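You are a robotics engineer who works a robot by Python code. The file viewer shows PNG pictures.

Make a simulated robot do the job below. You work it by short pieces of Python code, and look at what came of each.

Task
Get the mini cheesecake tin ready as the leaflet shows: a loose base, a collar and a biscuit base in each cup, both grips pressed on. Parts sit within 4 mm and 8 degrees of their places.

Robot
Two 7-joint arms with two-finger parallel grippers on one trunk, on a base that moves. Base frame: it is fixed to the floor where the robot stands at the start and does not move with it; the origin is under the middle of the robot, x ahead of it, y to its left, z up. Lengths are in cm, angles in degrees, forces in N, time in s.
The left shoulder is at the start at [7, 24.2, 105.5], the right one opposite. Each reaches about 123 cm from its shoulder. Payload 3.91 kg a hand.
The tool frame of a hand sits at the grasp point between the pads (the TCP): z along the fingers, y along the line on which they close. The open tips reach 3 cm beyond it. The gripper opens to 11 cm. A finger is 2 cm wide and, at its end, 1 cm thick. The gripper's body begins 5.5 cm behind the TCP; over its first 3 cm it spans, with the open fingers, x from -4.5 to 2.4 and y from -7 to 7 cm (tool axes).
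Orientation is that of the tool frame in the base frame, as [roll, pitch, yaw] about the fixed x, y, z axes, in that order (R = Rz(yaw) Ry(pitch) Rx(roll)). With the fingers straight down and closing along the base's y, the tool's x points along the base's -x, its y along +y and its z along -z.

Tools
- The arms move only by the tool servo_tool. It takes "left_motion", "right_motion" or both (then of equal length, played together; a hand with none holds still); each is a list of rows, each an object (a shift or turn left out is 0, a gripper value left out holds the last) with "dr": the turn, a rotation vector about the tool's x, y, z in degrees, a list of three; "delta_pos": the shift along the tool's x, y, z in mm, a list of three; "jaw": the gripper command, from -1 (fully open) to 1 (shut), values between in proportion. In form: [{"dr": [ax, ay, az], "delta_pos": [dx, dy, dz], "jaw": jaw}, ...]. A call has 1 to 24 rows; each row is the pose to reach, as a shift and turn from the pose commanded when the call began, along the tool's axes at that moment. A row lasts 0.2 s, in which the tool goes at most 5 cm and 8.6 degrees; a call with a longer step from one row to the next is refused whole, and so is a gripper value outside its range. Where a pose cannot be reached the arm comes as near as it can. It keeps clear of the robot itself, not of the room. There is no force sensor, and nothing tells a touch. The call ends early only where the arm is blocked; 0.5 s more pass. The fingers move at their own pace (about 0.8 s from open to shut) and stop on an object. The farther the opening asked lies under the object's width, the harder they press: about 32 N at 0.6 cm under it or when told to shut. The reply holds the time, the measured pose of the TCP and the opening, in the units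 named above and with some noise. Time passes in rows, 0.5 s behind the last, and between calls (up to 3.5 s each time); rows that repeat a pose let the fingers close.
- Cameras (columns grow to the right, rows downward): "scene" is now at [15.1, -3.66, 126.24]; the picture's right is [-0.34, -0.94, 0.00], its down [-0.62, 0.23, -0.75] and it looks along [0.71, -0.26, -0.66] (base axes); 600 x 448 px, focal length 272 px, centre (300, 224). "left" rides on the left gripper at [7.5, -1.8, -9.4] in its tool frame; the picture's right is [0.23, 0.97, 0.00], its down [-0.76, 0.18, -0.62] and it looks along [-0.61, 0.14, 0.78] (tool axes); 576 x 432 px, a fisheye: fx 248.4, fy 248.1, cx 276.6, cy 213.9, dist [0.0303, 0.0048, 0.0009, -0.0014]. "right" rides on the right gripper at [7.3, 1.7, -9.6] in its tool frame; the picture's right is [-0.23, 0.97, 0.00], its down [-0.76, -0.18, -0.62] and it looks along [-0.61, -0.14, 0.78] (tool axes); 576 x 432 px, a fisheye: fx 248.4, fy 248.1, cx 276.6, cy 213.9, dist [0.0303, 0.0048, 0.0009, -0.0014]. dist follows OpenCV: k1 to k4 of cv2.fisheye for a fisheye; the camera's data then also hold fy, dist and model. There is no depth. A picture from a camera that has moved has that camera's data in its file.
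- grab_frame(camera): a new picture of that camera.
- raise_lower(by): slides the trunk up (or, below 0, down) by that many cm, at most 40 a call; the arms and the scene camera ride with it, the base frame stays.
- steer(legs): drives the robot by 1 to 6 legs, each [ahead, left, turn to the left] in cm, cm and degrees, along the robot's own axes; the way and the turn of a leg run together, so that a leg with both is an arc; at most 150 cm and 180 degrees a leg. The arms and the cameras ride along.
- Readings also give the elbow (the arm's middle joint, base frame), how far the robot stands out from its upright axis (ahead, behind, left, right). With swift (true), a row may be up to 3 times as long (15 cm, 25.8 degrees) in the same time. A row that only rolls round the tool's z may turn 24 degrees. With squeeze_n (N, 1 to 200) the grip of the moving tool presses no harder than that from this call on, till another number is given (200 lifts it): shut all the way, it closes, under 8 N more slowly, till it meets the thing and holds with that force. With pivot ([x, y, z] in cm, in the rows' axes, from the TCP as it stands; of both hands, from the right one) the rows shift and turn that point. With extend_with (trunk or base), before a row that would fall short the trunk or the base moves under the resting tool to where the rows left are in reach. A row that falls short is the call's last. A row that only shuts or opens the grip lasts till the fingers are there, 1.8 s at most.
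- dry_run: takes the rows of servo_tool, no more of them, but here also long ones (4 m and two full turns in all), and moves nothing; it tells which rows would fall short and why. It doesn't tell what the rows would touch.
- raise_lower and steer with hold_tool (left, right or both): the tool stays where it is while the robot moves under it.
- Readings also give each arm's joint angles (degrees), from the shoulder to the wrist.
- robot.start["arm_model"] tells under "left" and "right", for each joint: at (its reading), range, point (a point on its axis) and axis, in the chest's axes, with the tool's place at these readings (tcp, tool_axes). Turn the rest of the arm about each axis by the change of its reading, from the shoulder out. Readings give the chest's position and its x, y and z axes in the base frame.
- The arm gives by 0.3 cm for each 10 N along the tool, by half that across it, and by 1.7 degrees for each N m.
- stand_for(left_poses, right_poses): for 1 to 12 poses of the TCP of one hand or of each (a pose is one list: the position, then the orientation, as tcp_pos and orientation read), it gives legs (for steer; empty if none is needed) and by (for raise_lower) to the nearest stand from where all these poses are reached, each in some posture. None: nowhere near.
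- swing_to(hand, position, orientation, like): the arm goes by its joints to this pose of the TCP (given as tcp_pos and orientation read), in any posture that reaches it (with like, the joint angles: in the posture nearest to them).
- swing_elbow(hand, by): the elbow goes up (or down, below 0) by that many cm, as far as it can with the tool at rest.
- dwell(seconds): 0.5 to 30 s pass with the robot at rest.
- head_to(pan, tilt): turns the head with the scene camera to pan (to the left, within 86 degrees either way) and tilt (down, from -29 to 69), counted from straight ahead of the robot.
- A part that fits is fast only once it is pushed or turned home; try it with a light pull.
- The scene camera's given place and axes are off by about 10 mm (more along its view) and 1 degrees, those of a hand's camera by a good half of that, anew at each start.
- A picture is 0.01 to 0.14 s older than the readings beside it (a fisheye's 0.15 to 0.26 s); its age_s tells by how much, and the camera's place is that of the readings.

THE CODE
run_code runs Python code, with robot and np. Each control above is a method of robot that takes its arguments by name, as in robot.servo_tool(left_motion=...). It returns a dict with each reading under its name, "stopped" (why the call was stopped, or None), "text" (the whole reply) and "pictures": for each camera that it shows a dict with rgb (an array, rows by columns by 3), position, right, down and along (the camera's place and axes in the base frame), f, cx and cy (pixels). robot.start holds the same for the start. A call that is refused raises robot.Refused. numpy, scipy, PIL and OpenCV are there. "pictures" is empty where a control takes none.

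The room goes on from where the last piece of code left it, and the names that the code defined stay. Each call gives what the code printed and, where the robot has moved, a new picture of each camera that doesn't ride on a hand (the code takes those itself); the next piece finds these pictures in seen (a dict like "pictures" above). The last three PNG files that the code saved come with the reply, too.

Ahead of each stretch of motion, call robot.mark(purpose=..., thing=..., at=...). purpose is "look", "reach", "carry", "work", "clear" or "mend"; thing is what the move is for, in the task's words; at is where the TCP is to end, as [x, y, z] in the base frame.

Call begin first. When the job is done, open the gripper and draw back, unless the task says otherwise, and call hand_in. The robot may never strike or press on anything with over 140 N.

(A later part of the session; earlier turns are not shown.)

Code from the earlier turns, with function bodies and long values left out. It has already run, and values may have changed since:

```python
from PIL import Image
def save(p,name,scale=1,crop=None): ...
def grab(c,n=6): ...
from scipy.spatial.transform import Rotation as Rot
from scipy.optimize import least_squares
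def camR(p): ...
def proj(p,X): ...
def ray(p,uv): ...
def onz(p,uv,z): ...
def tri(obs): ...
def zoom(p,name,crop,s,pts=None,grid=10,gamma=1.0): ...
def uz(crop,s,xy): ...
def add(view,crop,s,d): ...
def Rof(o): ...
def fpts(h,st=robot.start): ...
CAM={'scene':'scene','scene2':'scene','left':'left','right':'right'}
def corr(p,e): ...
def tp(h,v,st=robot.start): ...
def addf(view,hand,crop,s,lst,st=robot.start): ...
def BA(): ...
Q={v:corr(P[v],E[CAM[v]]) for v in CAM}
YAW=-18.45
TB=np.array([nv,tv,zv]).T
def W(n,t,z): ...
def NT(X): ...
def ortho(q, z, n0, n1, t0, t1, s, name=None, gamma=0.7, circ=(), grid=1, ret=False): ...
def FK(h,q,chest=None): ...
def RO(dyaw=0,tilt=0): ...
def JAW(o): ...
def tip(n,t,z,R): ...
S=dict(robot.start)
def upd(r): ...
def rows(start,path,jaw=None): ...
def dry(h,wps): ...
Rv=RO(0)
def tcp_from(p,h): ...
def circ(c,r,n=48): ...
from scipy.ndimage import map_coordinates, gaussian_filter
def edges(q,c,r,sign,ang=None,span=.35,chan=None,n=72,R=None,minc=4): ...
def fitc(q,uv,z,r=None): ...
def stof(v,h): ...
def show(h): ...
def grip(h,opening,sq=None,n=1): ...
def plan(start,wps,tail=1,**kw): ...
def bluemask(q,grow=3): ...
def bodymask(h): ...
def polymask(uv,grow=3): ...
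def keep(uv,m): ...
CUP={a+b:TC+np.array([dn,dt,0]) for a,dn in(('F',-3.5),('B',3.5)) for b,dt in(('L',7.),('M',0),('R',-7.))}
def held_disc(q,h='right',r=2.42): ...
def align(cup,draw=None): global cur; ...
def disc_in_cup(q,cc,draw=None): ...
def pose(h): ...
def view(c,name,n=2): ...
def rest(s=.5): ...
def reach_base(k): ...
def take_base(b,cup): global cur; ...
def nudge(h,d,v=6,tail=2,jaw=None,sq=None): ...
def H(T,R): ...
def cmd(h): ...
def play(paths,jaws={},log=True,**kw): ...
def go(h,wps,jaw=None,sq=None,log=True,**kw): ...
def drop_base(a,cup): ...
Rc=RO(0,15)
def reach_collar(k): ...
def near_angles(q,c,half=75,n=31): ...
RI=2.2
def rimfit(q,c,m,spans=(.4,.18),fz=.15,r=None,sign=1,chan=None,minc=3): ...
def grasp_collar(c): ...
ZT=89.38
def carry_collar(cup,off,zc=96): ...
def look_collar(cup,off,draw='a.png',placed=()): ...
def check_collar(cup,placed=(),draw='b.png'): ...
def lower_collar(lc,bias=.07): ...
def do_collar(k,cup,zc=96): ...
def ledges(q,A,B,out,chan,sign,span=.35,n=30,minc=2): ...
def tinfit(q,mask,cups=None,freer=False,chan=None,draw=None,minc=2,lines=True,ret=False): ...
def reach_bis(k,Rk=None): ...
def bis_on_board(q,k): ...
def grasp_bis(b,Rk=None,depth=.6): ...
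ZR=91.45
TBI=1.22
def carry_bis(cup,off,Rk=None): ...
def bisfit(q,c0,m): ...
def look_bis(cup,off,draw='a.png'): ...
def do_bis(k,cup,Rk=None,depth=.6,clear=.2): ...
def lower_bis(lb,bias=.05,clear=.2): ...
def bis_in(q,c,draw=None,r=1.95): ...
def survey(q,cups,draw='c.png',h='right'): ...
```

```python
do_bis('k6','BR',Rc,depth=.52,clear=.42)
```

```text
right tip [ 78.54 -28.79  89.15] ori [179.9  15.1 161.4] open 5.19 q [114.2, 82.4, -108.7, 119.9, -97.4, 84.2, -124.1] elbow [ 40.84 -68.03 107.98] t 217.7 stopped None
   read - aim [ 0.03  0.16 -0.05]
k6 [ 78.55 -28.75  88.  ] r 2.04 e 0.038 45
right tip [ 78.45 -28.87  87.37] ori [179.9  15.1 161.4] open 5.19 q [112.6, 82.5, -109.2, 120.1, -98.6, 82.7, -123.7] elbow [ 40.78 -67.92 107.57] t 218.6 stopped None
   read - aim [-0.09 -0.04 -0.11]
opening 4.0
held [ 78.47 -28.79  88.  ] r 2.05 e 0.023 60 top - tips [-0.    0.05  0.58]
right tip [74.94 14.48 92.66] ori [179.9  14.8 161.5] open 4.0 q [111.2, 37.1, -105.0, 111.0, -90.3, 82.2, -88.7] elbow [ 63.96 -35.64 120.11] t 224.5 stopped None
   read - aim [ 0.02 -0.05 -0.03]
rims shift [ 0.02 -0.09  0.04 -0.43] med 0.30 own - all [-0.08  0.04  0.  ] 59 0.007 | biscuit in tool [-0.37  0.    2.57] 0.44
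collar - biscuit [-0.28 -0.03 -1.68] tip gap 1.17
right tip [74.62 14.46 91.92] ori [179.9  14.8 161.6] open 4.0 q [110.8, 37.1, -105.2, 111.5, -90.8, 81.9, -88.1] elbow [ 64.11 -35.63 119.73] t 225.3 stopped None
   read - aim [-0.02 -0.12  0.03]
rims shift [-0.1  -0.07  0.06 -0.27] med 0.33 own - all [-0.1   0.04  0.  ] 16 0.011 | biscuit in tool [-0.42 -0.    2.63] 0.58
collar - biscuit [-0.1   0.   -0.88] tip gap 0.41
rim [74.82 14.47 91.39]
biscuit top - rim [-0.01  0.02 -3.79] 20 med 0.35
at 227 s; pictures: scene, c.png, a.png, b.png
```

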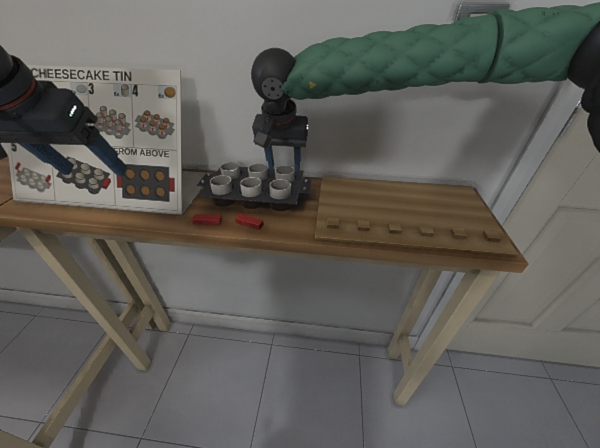

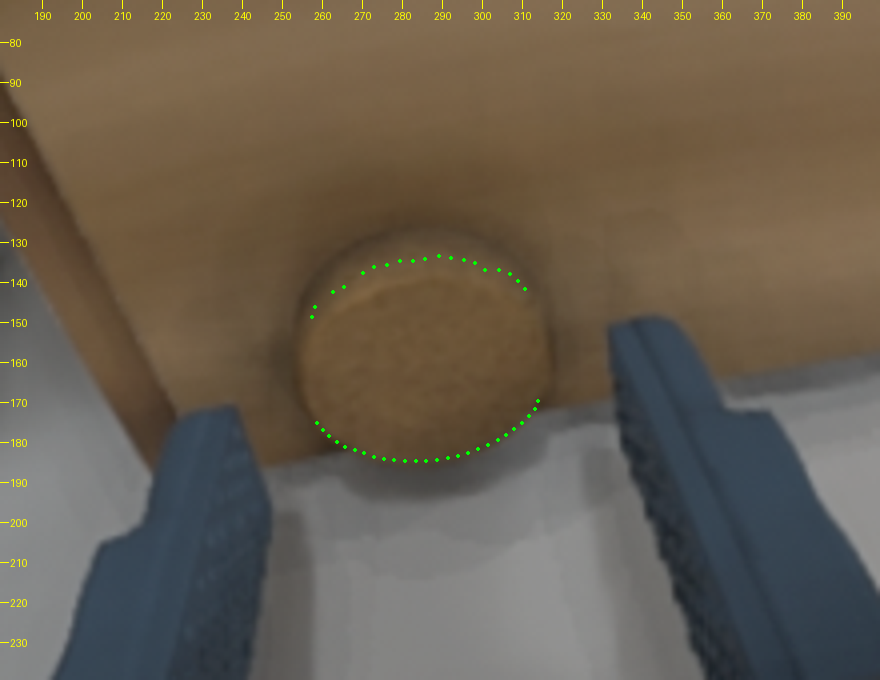

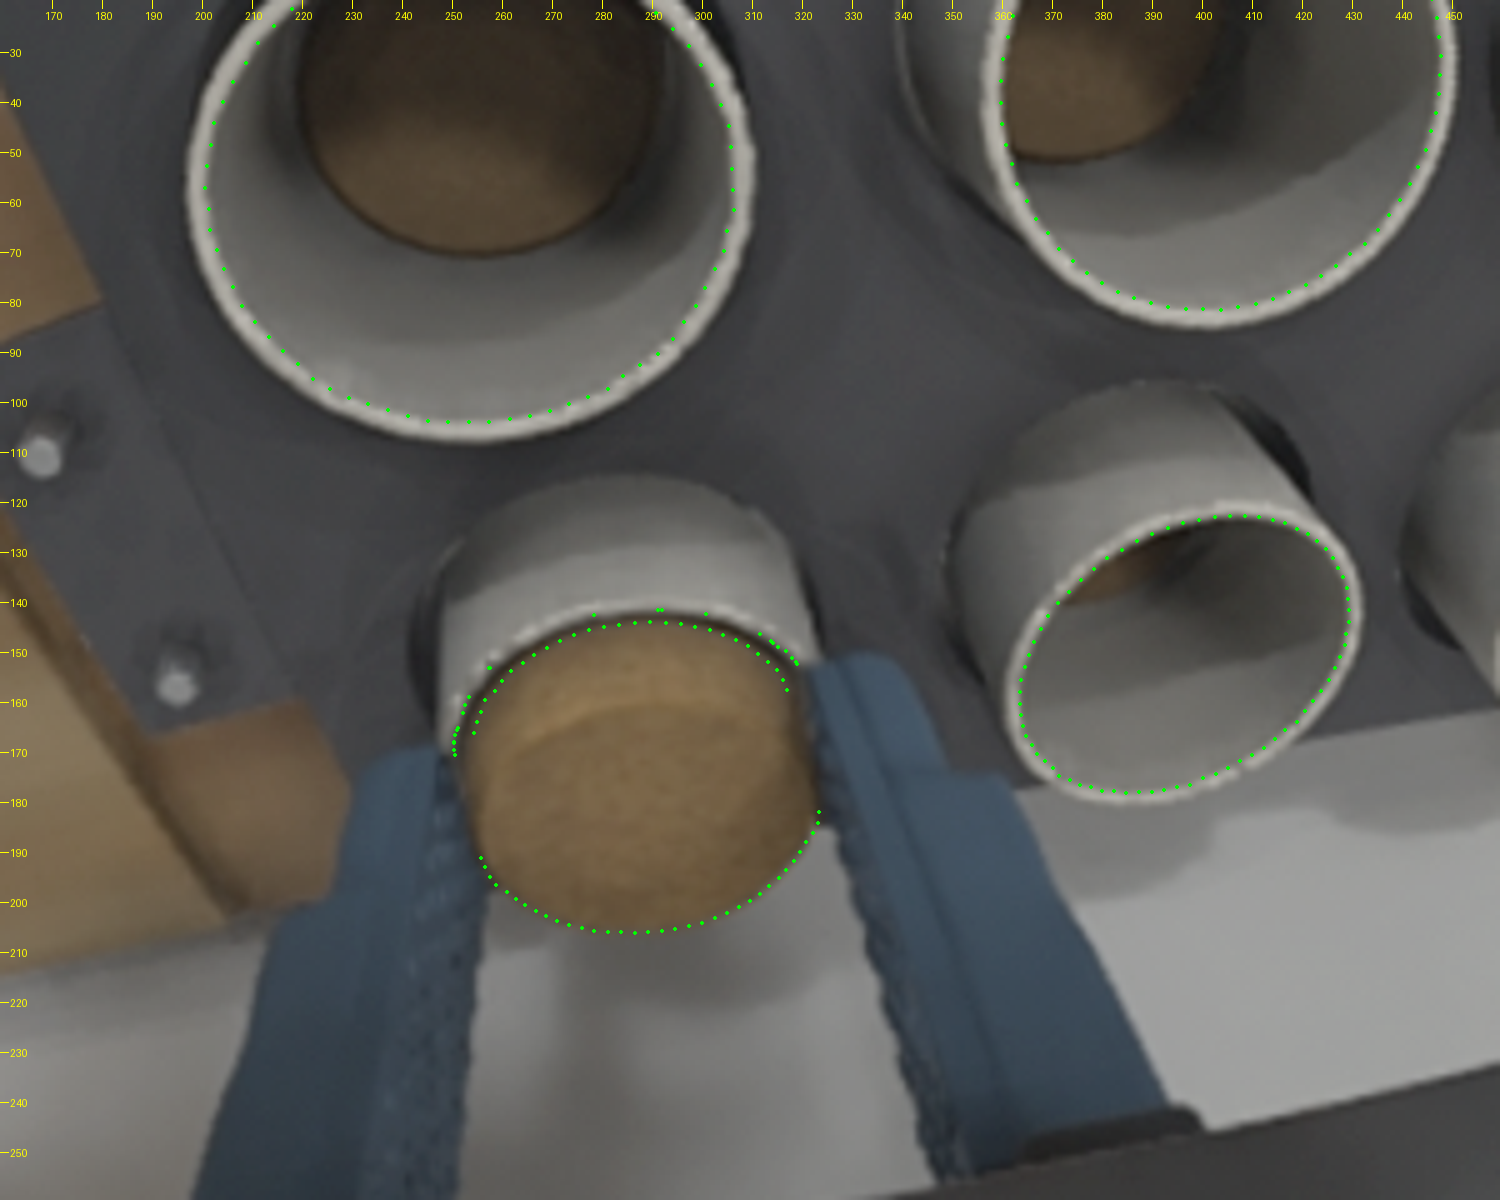

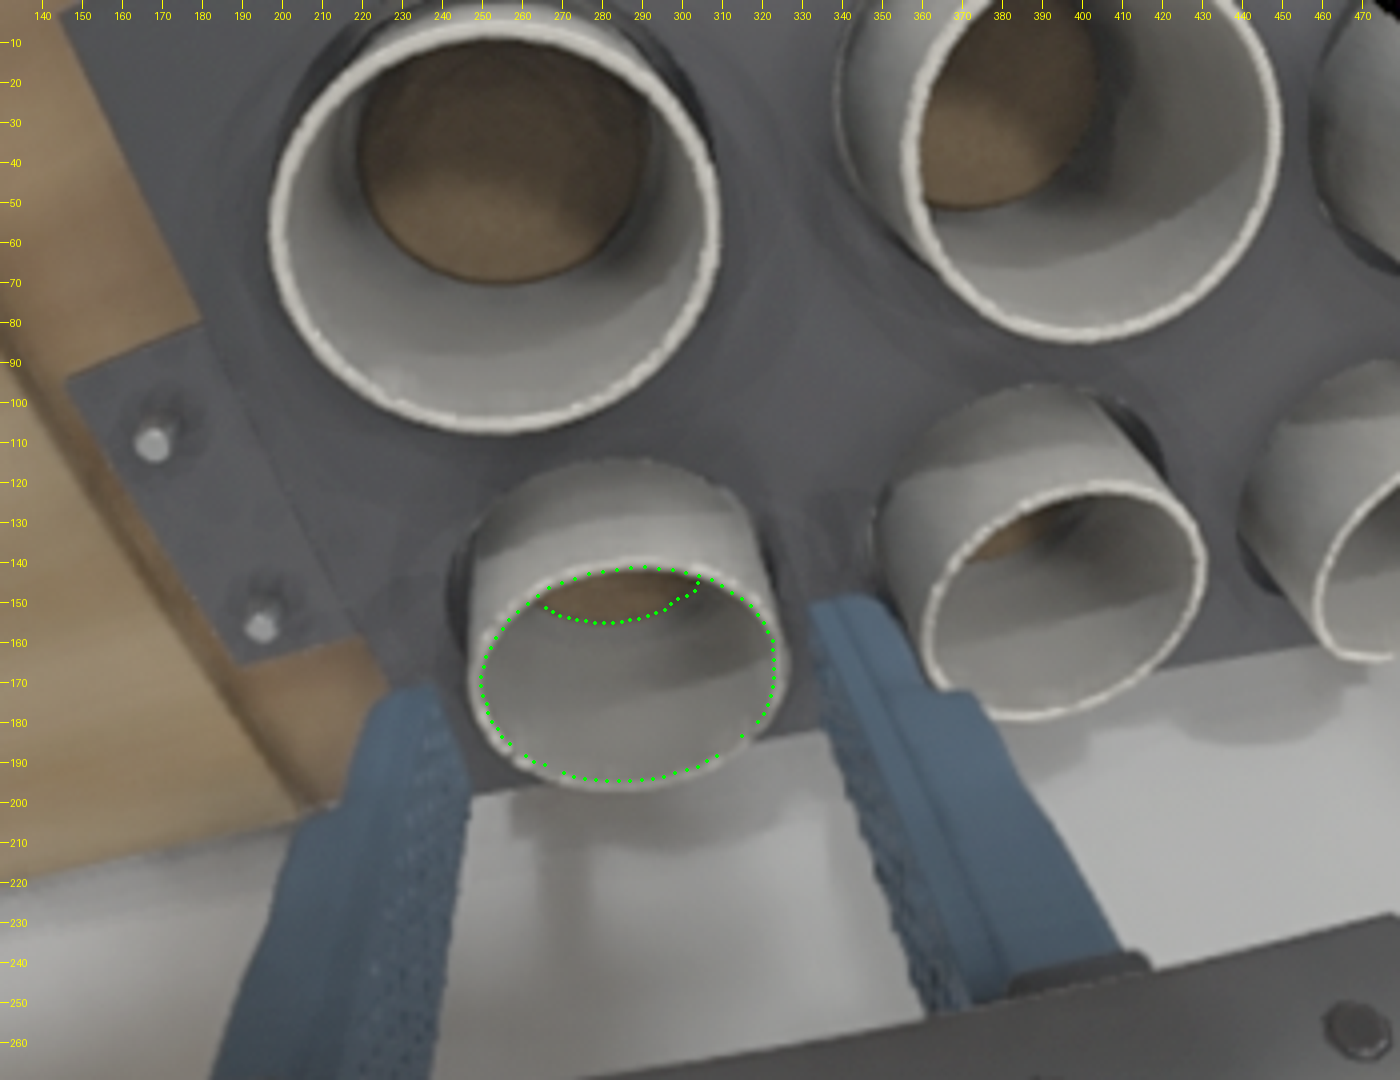

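```python
def tinview(v,withcol):
    q=Q[v];h=CAM[v];mm=bluemask(q)|bodymask(h)
    for k in withcol: mm|=polymask(proj(q,np.vstack([circ(W(*CUP[k][:2],ZT+2.05),2.5),circ(W(*CUP[k][:2],ZT),2.42)])),1)
    C,R,o=tinfit(q,mm,ret=True)
    # the same camera, moved so that the tin is at its nominal place
    p=dict(q);O0=W(71.45,21.42,ZT);p['position']=R.T@(q['position']-o)+O0;p['right'],p['down'],p['along']=(R.T@camR(q)).T
    return p
TV={v:tinview(v,c) for v,c in [('rel_BL',[]),('rel_BM',[]),('rel_FM',[]),('rel_FL',[]),('chk_BL',['BL']),('chk_BR',['BL','BM','BR']),('rel_BR',[]),('brel_BM',list(CUP)),('brel_FM',list(CUP))]}
def tiles(items,name,cols=3):
    w,h=items[0].size;im=Image.new('RGB',(w*cols,h*((len(items)+cols-1)//cols)))
    for i,a in enumerate(items): im.paste(a,(w*(i%cols),h*(i//cols)))
    im.save(name)
tiles([ortho(TV[v],ZT,67.5,75.5,31.5,36.5,70,gamma=.6) for v in('rel_BL','rel_BM','chk_BL','rel_FM')],'a.png',4)
tiles([ortho(TV[v],ZT,67.5,75.5,6.5,11.5,70,gamma=.6) for v in('rel_BR','chk_BR','brel_BM','brel_FM')],'b.png',4)
tiles([ortho(TV[v],87.2,57,64,15,34,40,gamma=.7) for v in('rel_FM','rel_FL','brel_FM')],'c.png',1)
print({v:NT(p['position']) for v,p in TV.items()})
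```

```text
tin shift [ 0.01 -0.03  0.06] rot [ 0.12 -0.36 -0.32] dr 0.008 n 331 51 med 0.93 line res [-0.08, 0.06, -0.1, -0.0]
tin shift [ 0.01 -0.08  0.06] rot [ 0.21 -0.18 -0.28] dr 0.015 n 307 60 med 1.01 line res [-0.08, 0.08, -0.03, 0.1, 0.01]
tin shift [-0.01 -0.05  0.14] rot [ 0.31  0.08 -0.25] dr 0.005 n 195 93 med 0.59 line res [-0.02, 0.08, -0.02, 0.07]
tin shift [-0.02 -0.11  0.17] rot [ 0.16 -0.05 -0.34] dr 0.008 n 252 93 med 0.53 line res [-0.01, 0.07, -0.04, 0.08, -0.03]
tin shift [ 0.09 -0.02  0.12] rot [ 0.26 -0.19 -0.25] dr 0.007 n 288 28 med 0.94 line res [-0.07, 0.06, -0.1, -0.08]
tin shift [-0.03 -0.1   0.07] rot [-0.07  0.05 -0.45] dr 0.014 n 179 11 med 0.92 line res [0.05]
tin shift [ 0.07 -0.06 -0.22] rot [ 0.11 -0.1  -0.16] dr 0.018 n 326 27 med 0.74 line res [0.04, 0.08, 0.06]
tin shift [0.02 0.01 0.09] rot [ 0.09 -0.17 -0.29] dr 0.010 n 99 55 med 1.13 line res [-0.04, 0.02, -0.03, 0.02, 0.01]
tin shift [-0.08 -0.06  0.07] rot [ 0.18  0.03 -0.4 ] dr 0.006 n 101 95 med 0.44 line res [-0.0, 0.02, -0.02, 0.02]
{'rel_BL': array([ 67.97,  29.42, 102.1 ]), 'rel_BM': array([ 67.84,  22.58, 101.99]), 'rel_FM': array([ 60.78,  22.46, 101.98]), 'rel_FL': array([ 60.9 ,  29.46, 102.09]), 'chk_BL': array([ 65.13,  29.6 , 100.25]), 'chk_BR': array([ 65.07,  15.26, 100.39]), 'rel_BR': array([ 67.82,  15.49, 102.11]), 'brel_BM': array([ 67.61,  22.33, 104.09]), 'brel_FM': array([ 60.72,  22.17, 103.99])}
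at 227 s; pictures: a.png, b.png, c.png
```

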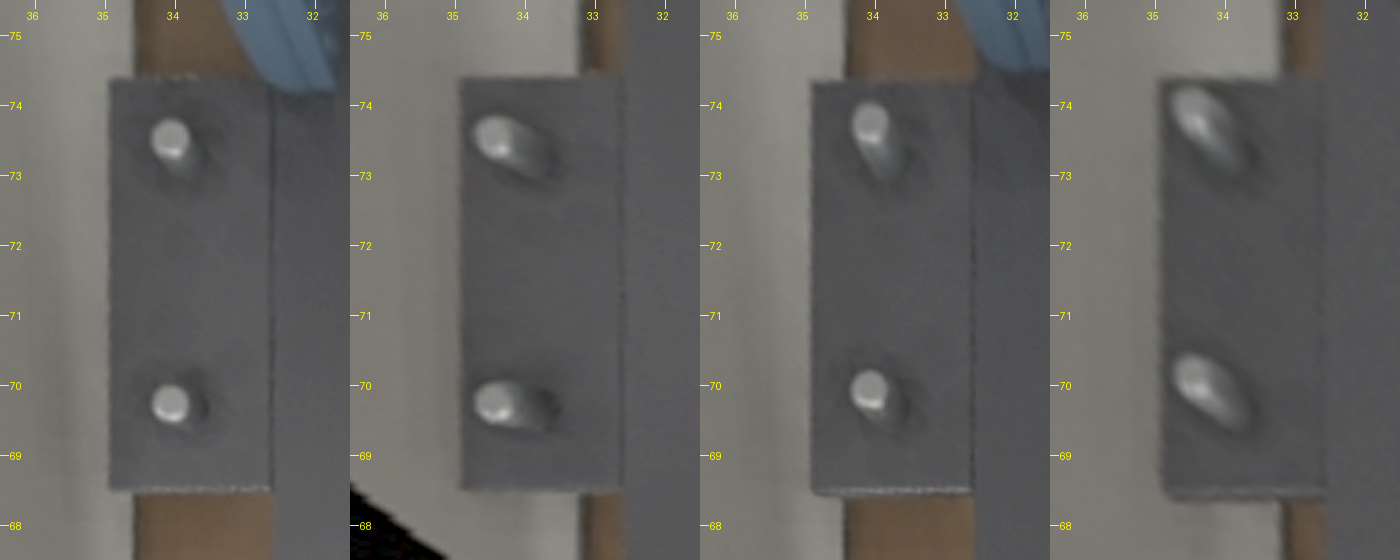

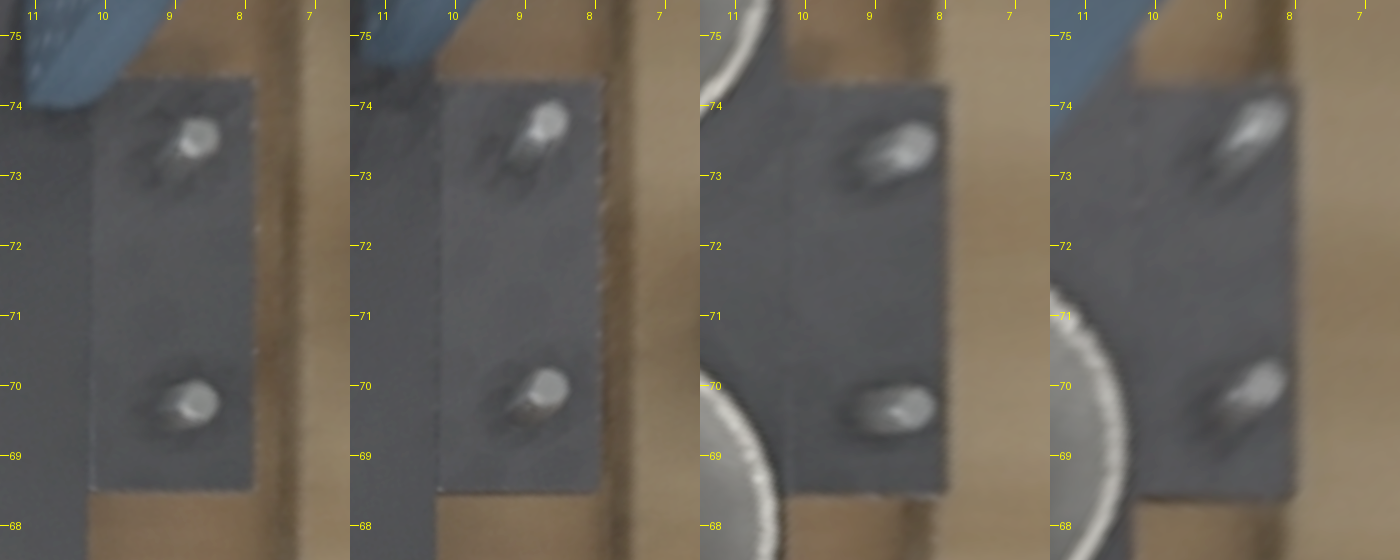

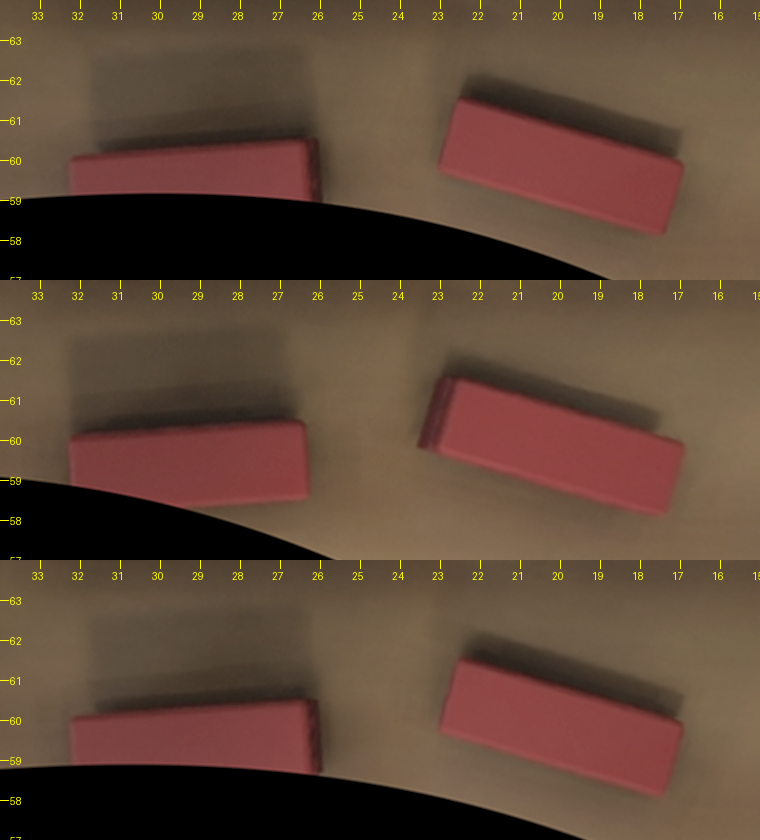

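```python
G1=np.array([59.33,29.25,87.2]);G2=np.array([59.84,19.95,87.2]);GD=np.array([5.9,1.95,1.2])
Rw=RO(74)
T,R=cmd('right');a=NT(T+3*R[:,2])
wp=[(tip(a[0],a[1],94.5,R),R),(tip(61.5,19.2,94,RO(68)),RO(68)),(tip(G2[0],G2[1],88.6,Rw),Rw)]
dry('right',wp+[(tip(G2[0],G2[1],86.35,Rw),Rw),(tip(G2[0],G2[1],93.5,Rw),Rw),(tip(71.45,9,93.5,Rv),Rv),(tip(71.45,9,89.5,Rv),Rv)])
robot.mark(purpose="reach",thing="grip",at=list(tip(G2[0],G2[1],86.4,Rw)))
go('right',wp,jaw=lambda u:JAW(3.3) if u>1 else None,v=22,blend=2.5,tail=2)
def boxpts(c,Rg_,d=GD):
    s=np.array([[i,j,k] for i in(-1,1) for j in(-1,1) for k in(-1,1)])*d/2
    return c+s@Rg_.T
def gR(ang): # long axis turned by ang from the table's normal
    return Rot.from_euler('z',YAW+ang,degrees=True).as_matrix()
def boxfit(q,c,Rg_,mask,sd=(.5,.5,.15,3,3,5),d=GD,draw=None,spans=(7,3,2.5)):
    g=q['rgb'].astype(float)@np.array([1,-1.4,.4]);x=np.zeros(6)
    ED=[(i,j) for i in range(8) for j in range(i) if bin(i^j).count('1')==1]
    def mod(x): return c+x[:3],Rot.from_rotvec(np.radians(x[3:])).as_matrix()@Rg_
    for sp in spans:
        cc,RR=mod(x);V=boxpts(cc,RR,d);lc=RR.T@(q['position']-cc);obs=[];mid=proj(q,cc)[0]
        for i,j in ED:
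            ax=[2,1,0][int(np.log2(i^j))];sg=np.array([(i>>2)&1,(i>>1)&1,i&1])*2-1
            vis=[lc[k]*sg[k]>d[k]/2 for k in range(3) if k!=ax]
            if vis[0]==vis[1]: continue
            for f in np.linspace(.08,.92,max(4,int(d[ax]*6))):
                p=V[i]+(V[j]-V[i])*f;uv=proj(q,[p,p+(V[j]-V[i])*.01]);tn=uv[1]-uv[0];nn=np.array([tn[1],-tn[0]])/np.linalg.norm(tn)
                if nn@(uv[0]-mid)<0: nn=-nn
                s=np.linspace(-sp,sp,57);L=uv[0]+s[:,None]*nn
                if L.min()<1 or L[:,0].max()>574 or L[:,1].max()>430: continue
                v=map_coordinates(g,[L[:,1],L[:,0]],order=1);px=sp/28;dv=-gaussian_filter(v,.6/px,order=1,mode='nearest')/px;k=np.argmax(dv)
                if 1<k<55 and dv[k]>3:
                    w=np.clip(dv-.6*dv[k],0,None);w[np.abs(np.arange(57)-k)>2/px]=0;e=uv[0]+nn*(w*s).sum()/w.sum()
                    if not mask[int(round(e[1])),int(round(e[0]))]: obs.append((i,j,f,e,nn))
        I,J,F,U,N=[np.array(z) for z in zip(*obs)]
        def r(x):
            V=boxpts(*mod(x),d);return ((proj(q,V[I]+(V[J]-V[I])*F[:,None])-U)*N).sum(1)/.35
        x=least_squares(lambda x:np.r_[np.arcsinh(r(x)),x/np.array(sd)],x).x
    cc,RR=mod(x);e=np.abs(r(x));ang=Rot.from_matrix(TB.T@RR).as_euler('xyz',degrees=True)
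    print('grip',NT(cc),'angles',ang,len(e),'med %.2f'%np.median(e))
    if draw: zoom(q,draw,(170,60,410,260),6,np.vstack([U[e<3],proj(q,boxpts(cc,RR,d))]),gamma=.7)
    return cc,RR
q=view('right','g2h',3)
gc,gr=boxfit(q,W(*G2)-[0,0,.6],gR(74),bluemask(q,2)|bodymask('right'),sd=(.5,.5,.3,.2,.2,5),draw='a.png')
```

```text
right every row is in reach
right tip [59.9  19.92 88.63] ori [-179.9   -0.3 -124.4] open 3.42 q [105.3, 31.2, -99.5, 117.3, -79.4, 82.8, -151.3] elbow [ 66.24 -29.86 116.61] t 230.4 stopped None
   read - aim [ 0.06 -0.01  0.03]
grip [59.86 20.29 86.66] angles [-0.03  0.27 73.45] 106 med 0.55
at 230 s; pictures: scene, a.png
```

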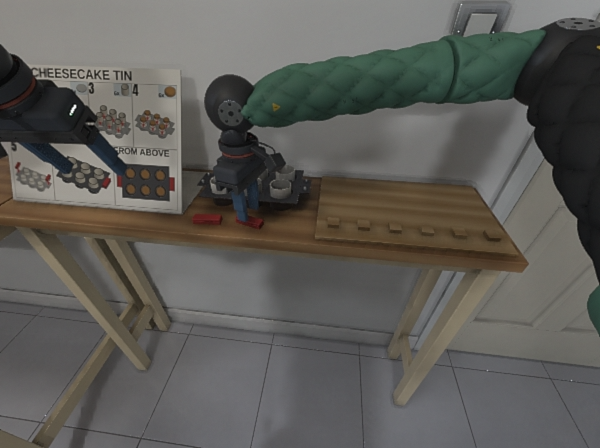

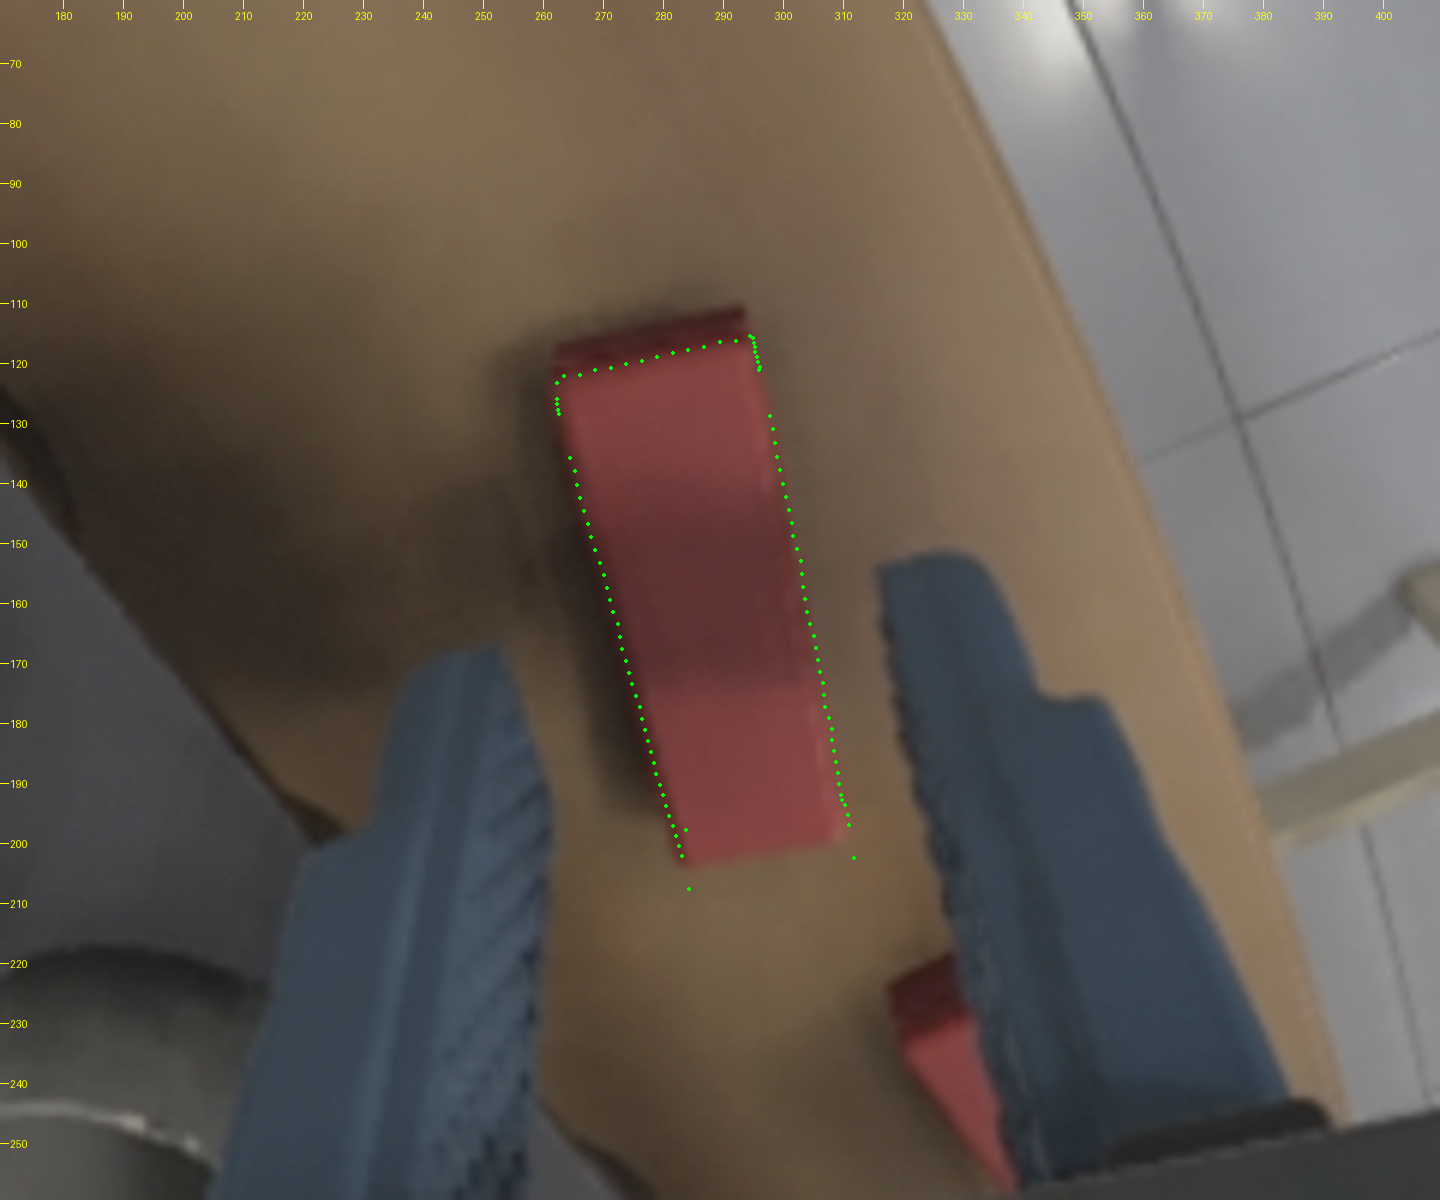

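```python
def redness(q):
    im=q['rgb'].astype(float);return 150*(im@np.array([1,-1.5,.5]))/(im.sum(2)+30)
def boxobs(q,g,cc,RR,d,sp,mask):
    ED=[(i,j) for i in range(8) for j in range(i) if bin(i^j).count('1')==1]
    V=boxpts(cc,RR,d);lc=RR.T@(q['position']-cc);obs=[];mid=proj(q,cc)[0]
    for i,j in ED:
        ax=[2,1,0][int(np.log2(i^j))];sg=np.array([(i>>2)&1,(i>>1)&1,i&1])*2-1
        vis=[lc[k]*sg[k]>d[k]/2 for k in range(3) if k!=ax]
        if vis[0]==vis[1]: continue
        for f in np.linspace(.1,.9,[24,14,4][ax]):
            p=V[i]+(V[j]-V[i])*f;uv=proj(q,[p,p+(V[j]-V[i])*.01]);tn=uv[1]-uv[0];nn=np.array([tn[1],-tn[0]])/np.linalg.norm(tn)
            if nn@(uv[0]-mid)<0: nn=-nn
            s=np.linspace(-sp,sp,57);L=uv[0]+s[:,None]*nn
            if L.min()<1 or L[:,0].max()>574 or L[:,1].max()>430 or np.hypot(*(uv[0]-[276.6,213.9]))>275: continue
            v=map_coordinates(g,[L[:,1],L[:,0]],order=1);px=sp/28;dv=-gaussian_filter(v,.6/px,order=1,mode='nearest')/px;k=np.argmax(dv)
            if 1<k<55 and dv[k]>3:
                w=np.clip(dv-.6*dv[k],0,None);w[np.abs(np.arange(57)-k)>2/px]=0;e=uv[0]+nn*(w*s).sum()/w.sum()
                if not mask[int(round(e[1])),int(round(e[0]))]: obs.append((i,j,f,e,nn))
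    return [np.array(z) for z in zip(*obs)]
def boxres(q,V,ob):
    I,J,F,U,N=ob;return ((proj(q,V[I]+(V[J]-V[I])*F[:,None])-U)*N).sum(1)/.35
def boxfit(q,c,Rg_,mask,sd=(.5,.5,.15,3,3,5),draw=None,spans=(7,3,2.5),freed=False,crop=(170,60,410,260)):
    g=redness(q);x=np.zeros(9);sd=np.r_[sd,[.2 if freed else 1e-3]*3]
    def mod(x): return c+TB@x[:3],TB@Rot.from_rotvec(np.radians(x[3:6])).as_matrix()@TB.T@Rg_,GD+x[6:]
    for sp in spans:
        ob=boxobs(q,g,*mod(x),sp,mask)
        x=least_squares(lambda x:np.r_[np.arcsinh(boxres(q,boxpts(*mod(x)),ob)),x/sd],x).x
    cc,RR,d=mod(x);e=np.abs(boxres(q,boxpts(cc,RR,d),ob));ang=Rot.from_matrix(TB.T@RR).as_euler('xyz',degrees=True)
    print('grip',NT(cc),'angles',ang,len(e),'med %.2f'%np.median(e),d if freed else '')
    if draw: zoom(q,draw,crop,6,np.vstack([ob[3][e<3],proj(q,boxpts(cc,RR,d))]),gamma=.7)
    return cc,RR
# size from several views of the same grip
TV['g2h']=tinview('g2h',list(CUP));TV['brel_FR']=tinview('brel_FR',list(CUP));TV['brel_FL']=tinview('brel_FL',list(CUP))
vs=['rel_FM','rel_FL','brel_FM','brel_FR','brel_FL'];x=np.r_[G2[:2],86.6,74,GD]
for sp in(5,2.5):
    obs={v:boxobs(TV[v],redness(TV[v]),W(*x[:3]),gR(x[3]),x[4:],sp,bluemask(TV[v])) for v in vs}
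    x=least_squares(lambda x:np.arcsinh(np.concatenate([boxres(TV[v],boxpts(W(*x[:3]),gR(x[3]),x[4:]),obs[v]) for v in vs])),x).x
print(x)
for qq in(Q['g2h'],TV['g2h']): gc,gr=boxfit(qq,W(*G2)-[0,0,.6],gR(74),bluemask(q,2)|bodymask('right'),sd=(.5,.5,.1,.2,.2,5),draw='a.png',freed=True)
```

```text
tin shift [ 0.03 -0.18  0.1 ] rot [ 0.25 -0.   -0.37] dr 0.000 n 83 49 med 1.21 line res [-0.02, 0.03, 0.01]
tin shift [ 0.05 -0.21  0.22] rot [ 0.14 -0.07 -0.32] dr 0.002 n 104 94 med 0.43 line res [0.0, 0.05, -0.01, 0.01]
tin shift [-0.01 -0.07  0.02] rot [ 0.3   0.08 -0.4 ] dr 0.015 n 108 87 med 0.58 line res [-0.01, 0.04, -0.07, -0.03]
[59.84 19.99 86.66 73.64  5.94  2.03  1.19]
grip [59.79 19.98 86.6 ] angles [-0.    0.02 73.29] 84 med 0.33 [5.77 2.   1.59]
grip [59.8 20.  86.6] angles [-0.01  0.02 73.69] 84 med 0.32 [5.77 2.   1.58]
at 230 s; pictures: a.png
```

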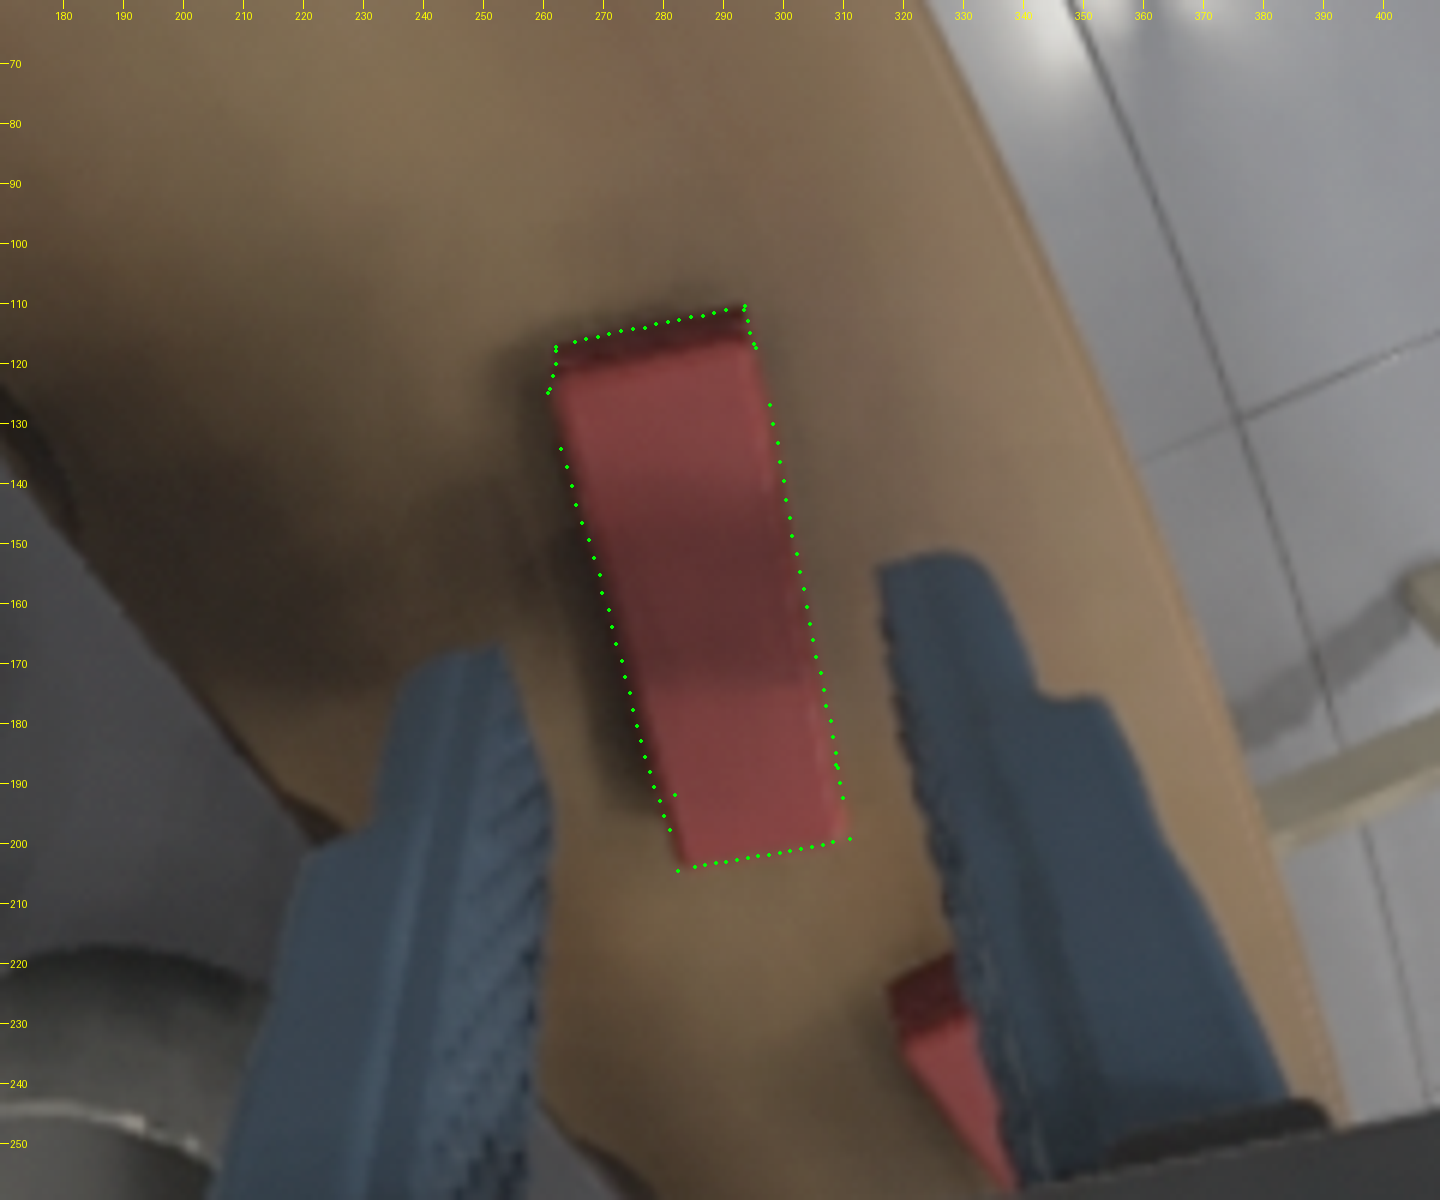

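```python
GD=np.array([5.93,2.02,1.2])
Rw=RO(73.4)
go('right',[(tip(59.8,19.98,86.42,Rw),Rw)],v=8,tail=0)
grip('right',0,200,n=2);print('opening',S['right_opening']);show('right')
q=view('right','g2g',3);T,R=pose('right')
gc,gr=boxfit(q,W(59.8,19.98,86.66),gR(73.4),bluemask(q,2)|bodymask('right'),sd=(.5,.5,.1,.5,.5,2),draw='a.png',spans=(5,2.5))
HOLD={'right':(R.T@(gc-T),R.T@gr)};print(HOLD['right'][0])
```

```text
right tip [59.98 19.96 86.37] ori [-179.8    0.2 -125.3] open 3.72 q [103.9, 31.2, -100.4, 117.8, -81.7, 81.6, -149.7] elbow [ 66.59 -29.79 115.53] t 231.8 stopped None
   read - aim [ 0.17 -0.03 -0.05]
opening 1.93
right tip [59.94 19.96 86.39] ori [-179.8   -0.1 -125.2] open 1.93 q [103.8, 31.2, -100.4, 117.7, -81.5, 81.7, -149.9] elbow [ 66.96 -29.34 115.51] t 232.6 stopped None
grip [59.94 20.   86.61] angles [-0.71 -0.41 72.81] 71 med 0.68 
[-0.04  0.01  2.78]
at 233 s; pictures: scene, a.png
```

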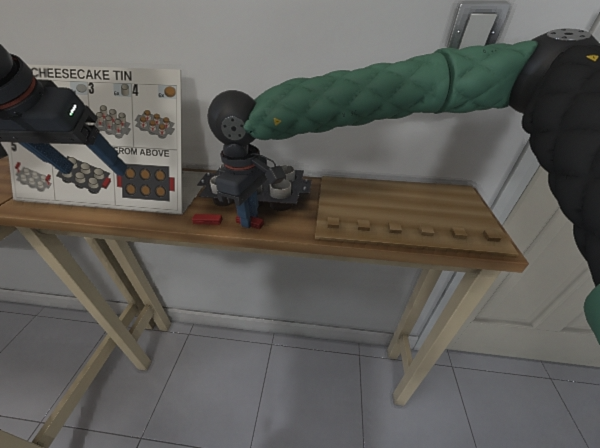

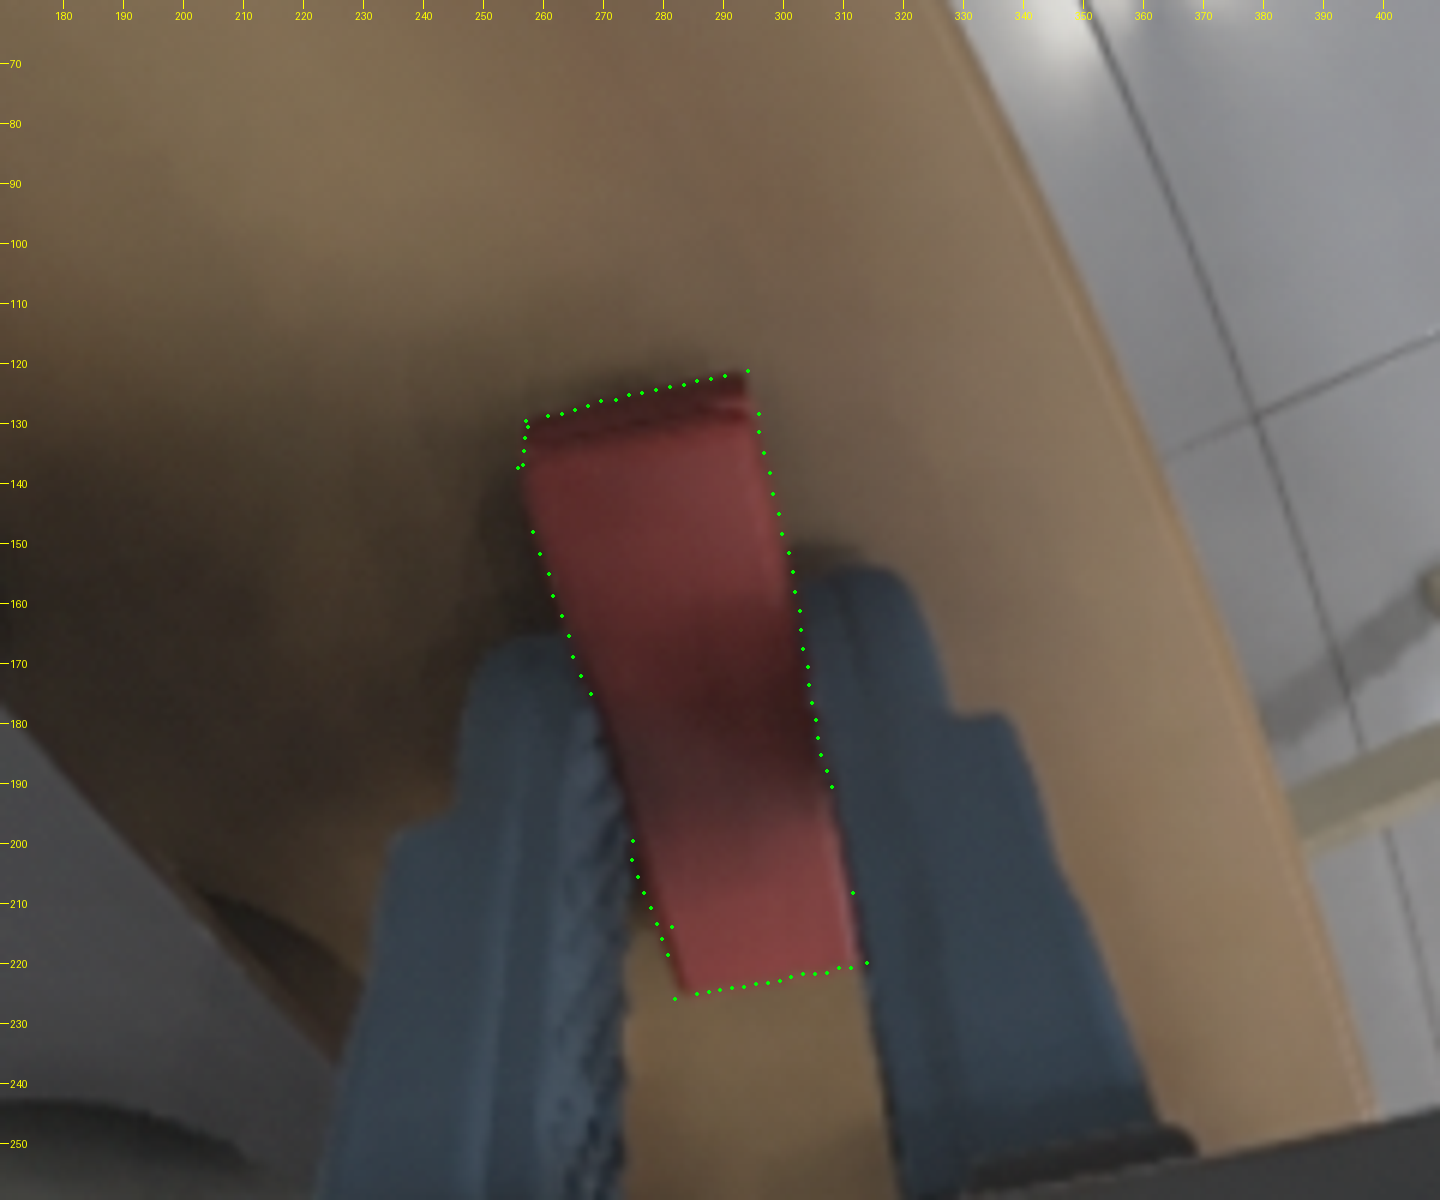

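```python
PR=np.array([71.45,9.02]);PLf=np.array([71.45,33.82]);ZP=ZT+.68
def tcp_for(h,cn,ct,cz,Rt_): return W(cn,ct,cz)-Rt_@HOLD[h][0]
Rr=RO(-.3);Rg=RO(3.7,25)
hv=tcp_for('right',*PR,ZP+.6+.6,Rr)
pr=plan(cmd('right'),[(tip(59.9,19.96,93.4,Rw),Rw),(tip(70.5,9.6,93.6,Rr),Rr),(hv,Rr)],v=22,blend=2.5,tail=2)
pl=plan(cmd('left'),[(tip(58.9,29.4,91.5,Rg),Rg),(tip(59.4,29.25,88.4,Rg),Rg)],v=18,blend=3,tail=2)
k=len(pr)-len(pl);print(len(pr),len(pl))
pl=[(*cmd('left'),0)]*max(k,7)+pl
robot.mark(purpose="carry",thing="grips",at=list(hv))
play({'right':pr,'left':pl});show('right');show('left')
q=view('left','g1h',3)
gc,gr=boxfit(q,W(59.33,29.25,86.66),gR(93.7),bluemask(q,2)|bodymask('left'),sd=(.5,.5,.1,.2,.2,5),draw='a.png')
q=view('right','g2t',3);zoom(q,'b.png',(150,20,520,280),4,gamma=.6)
```

```text
18 11
right tip [71.27  9.07 91.15] ori [180.    0.2 161.2] open 1.93 q [110.5, 42.8, -105.2, 112.7, -77.3, 83.3, -94.0] elbow [ 62.68 -40.77 118.44] t 237.0 stopped None
left tip [59.63 29.12 88.59] ori [179.9  24.9 165.3] open 7.57 q [91.4, 45.6, -85.9, 130.3, -110.0, 84.6, -109.5] elbow [ 25.96  72.19 105.67] t 237.0 stopped None
grip [59.5  29.24 86.8 ] angles [-0.18  0.16 93.7 ] 84 med 0.60
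at 237 s; pictures: scene, a.png, b.png
```

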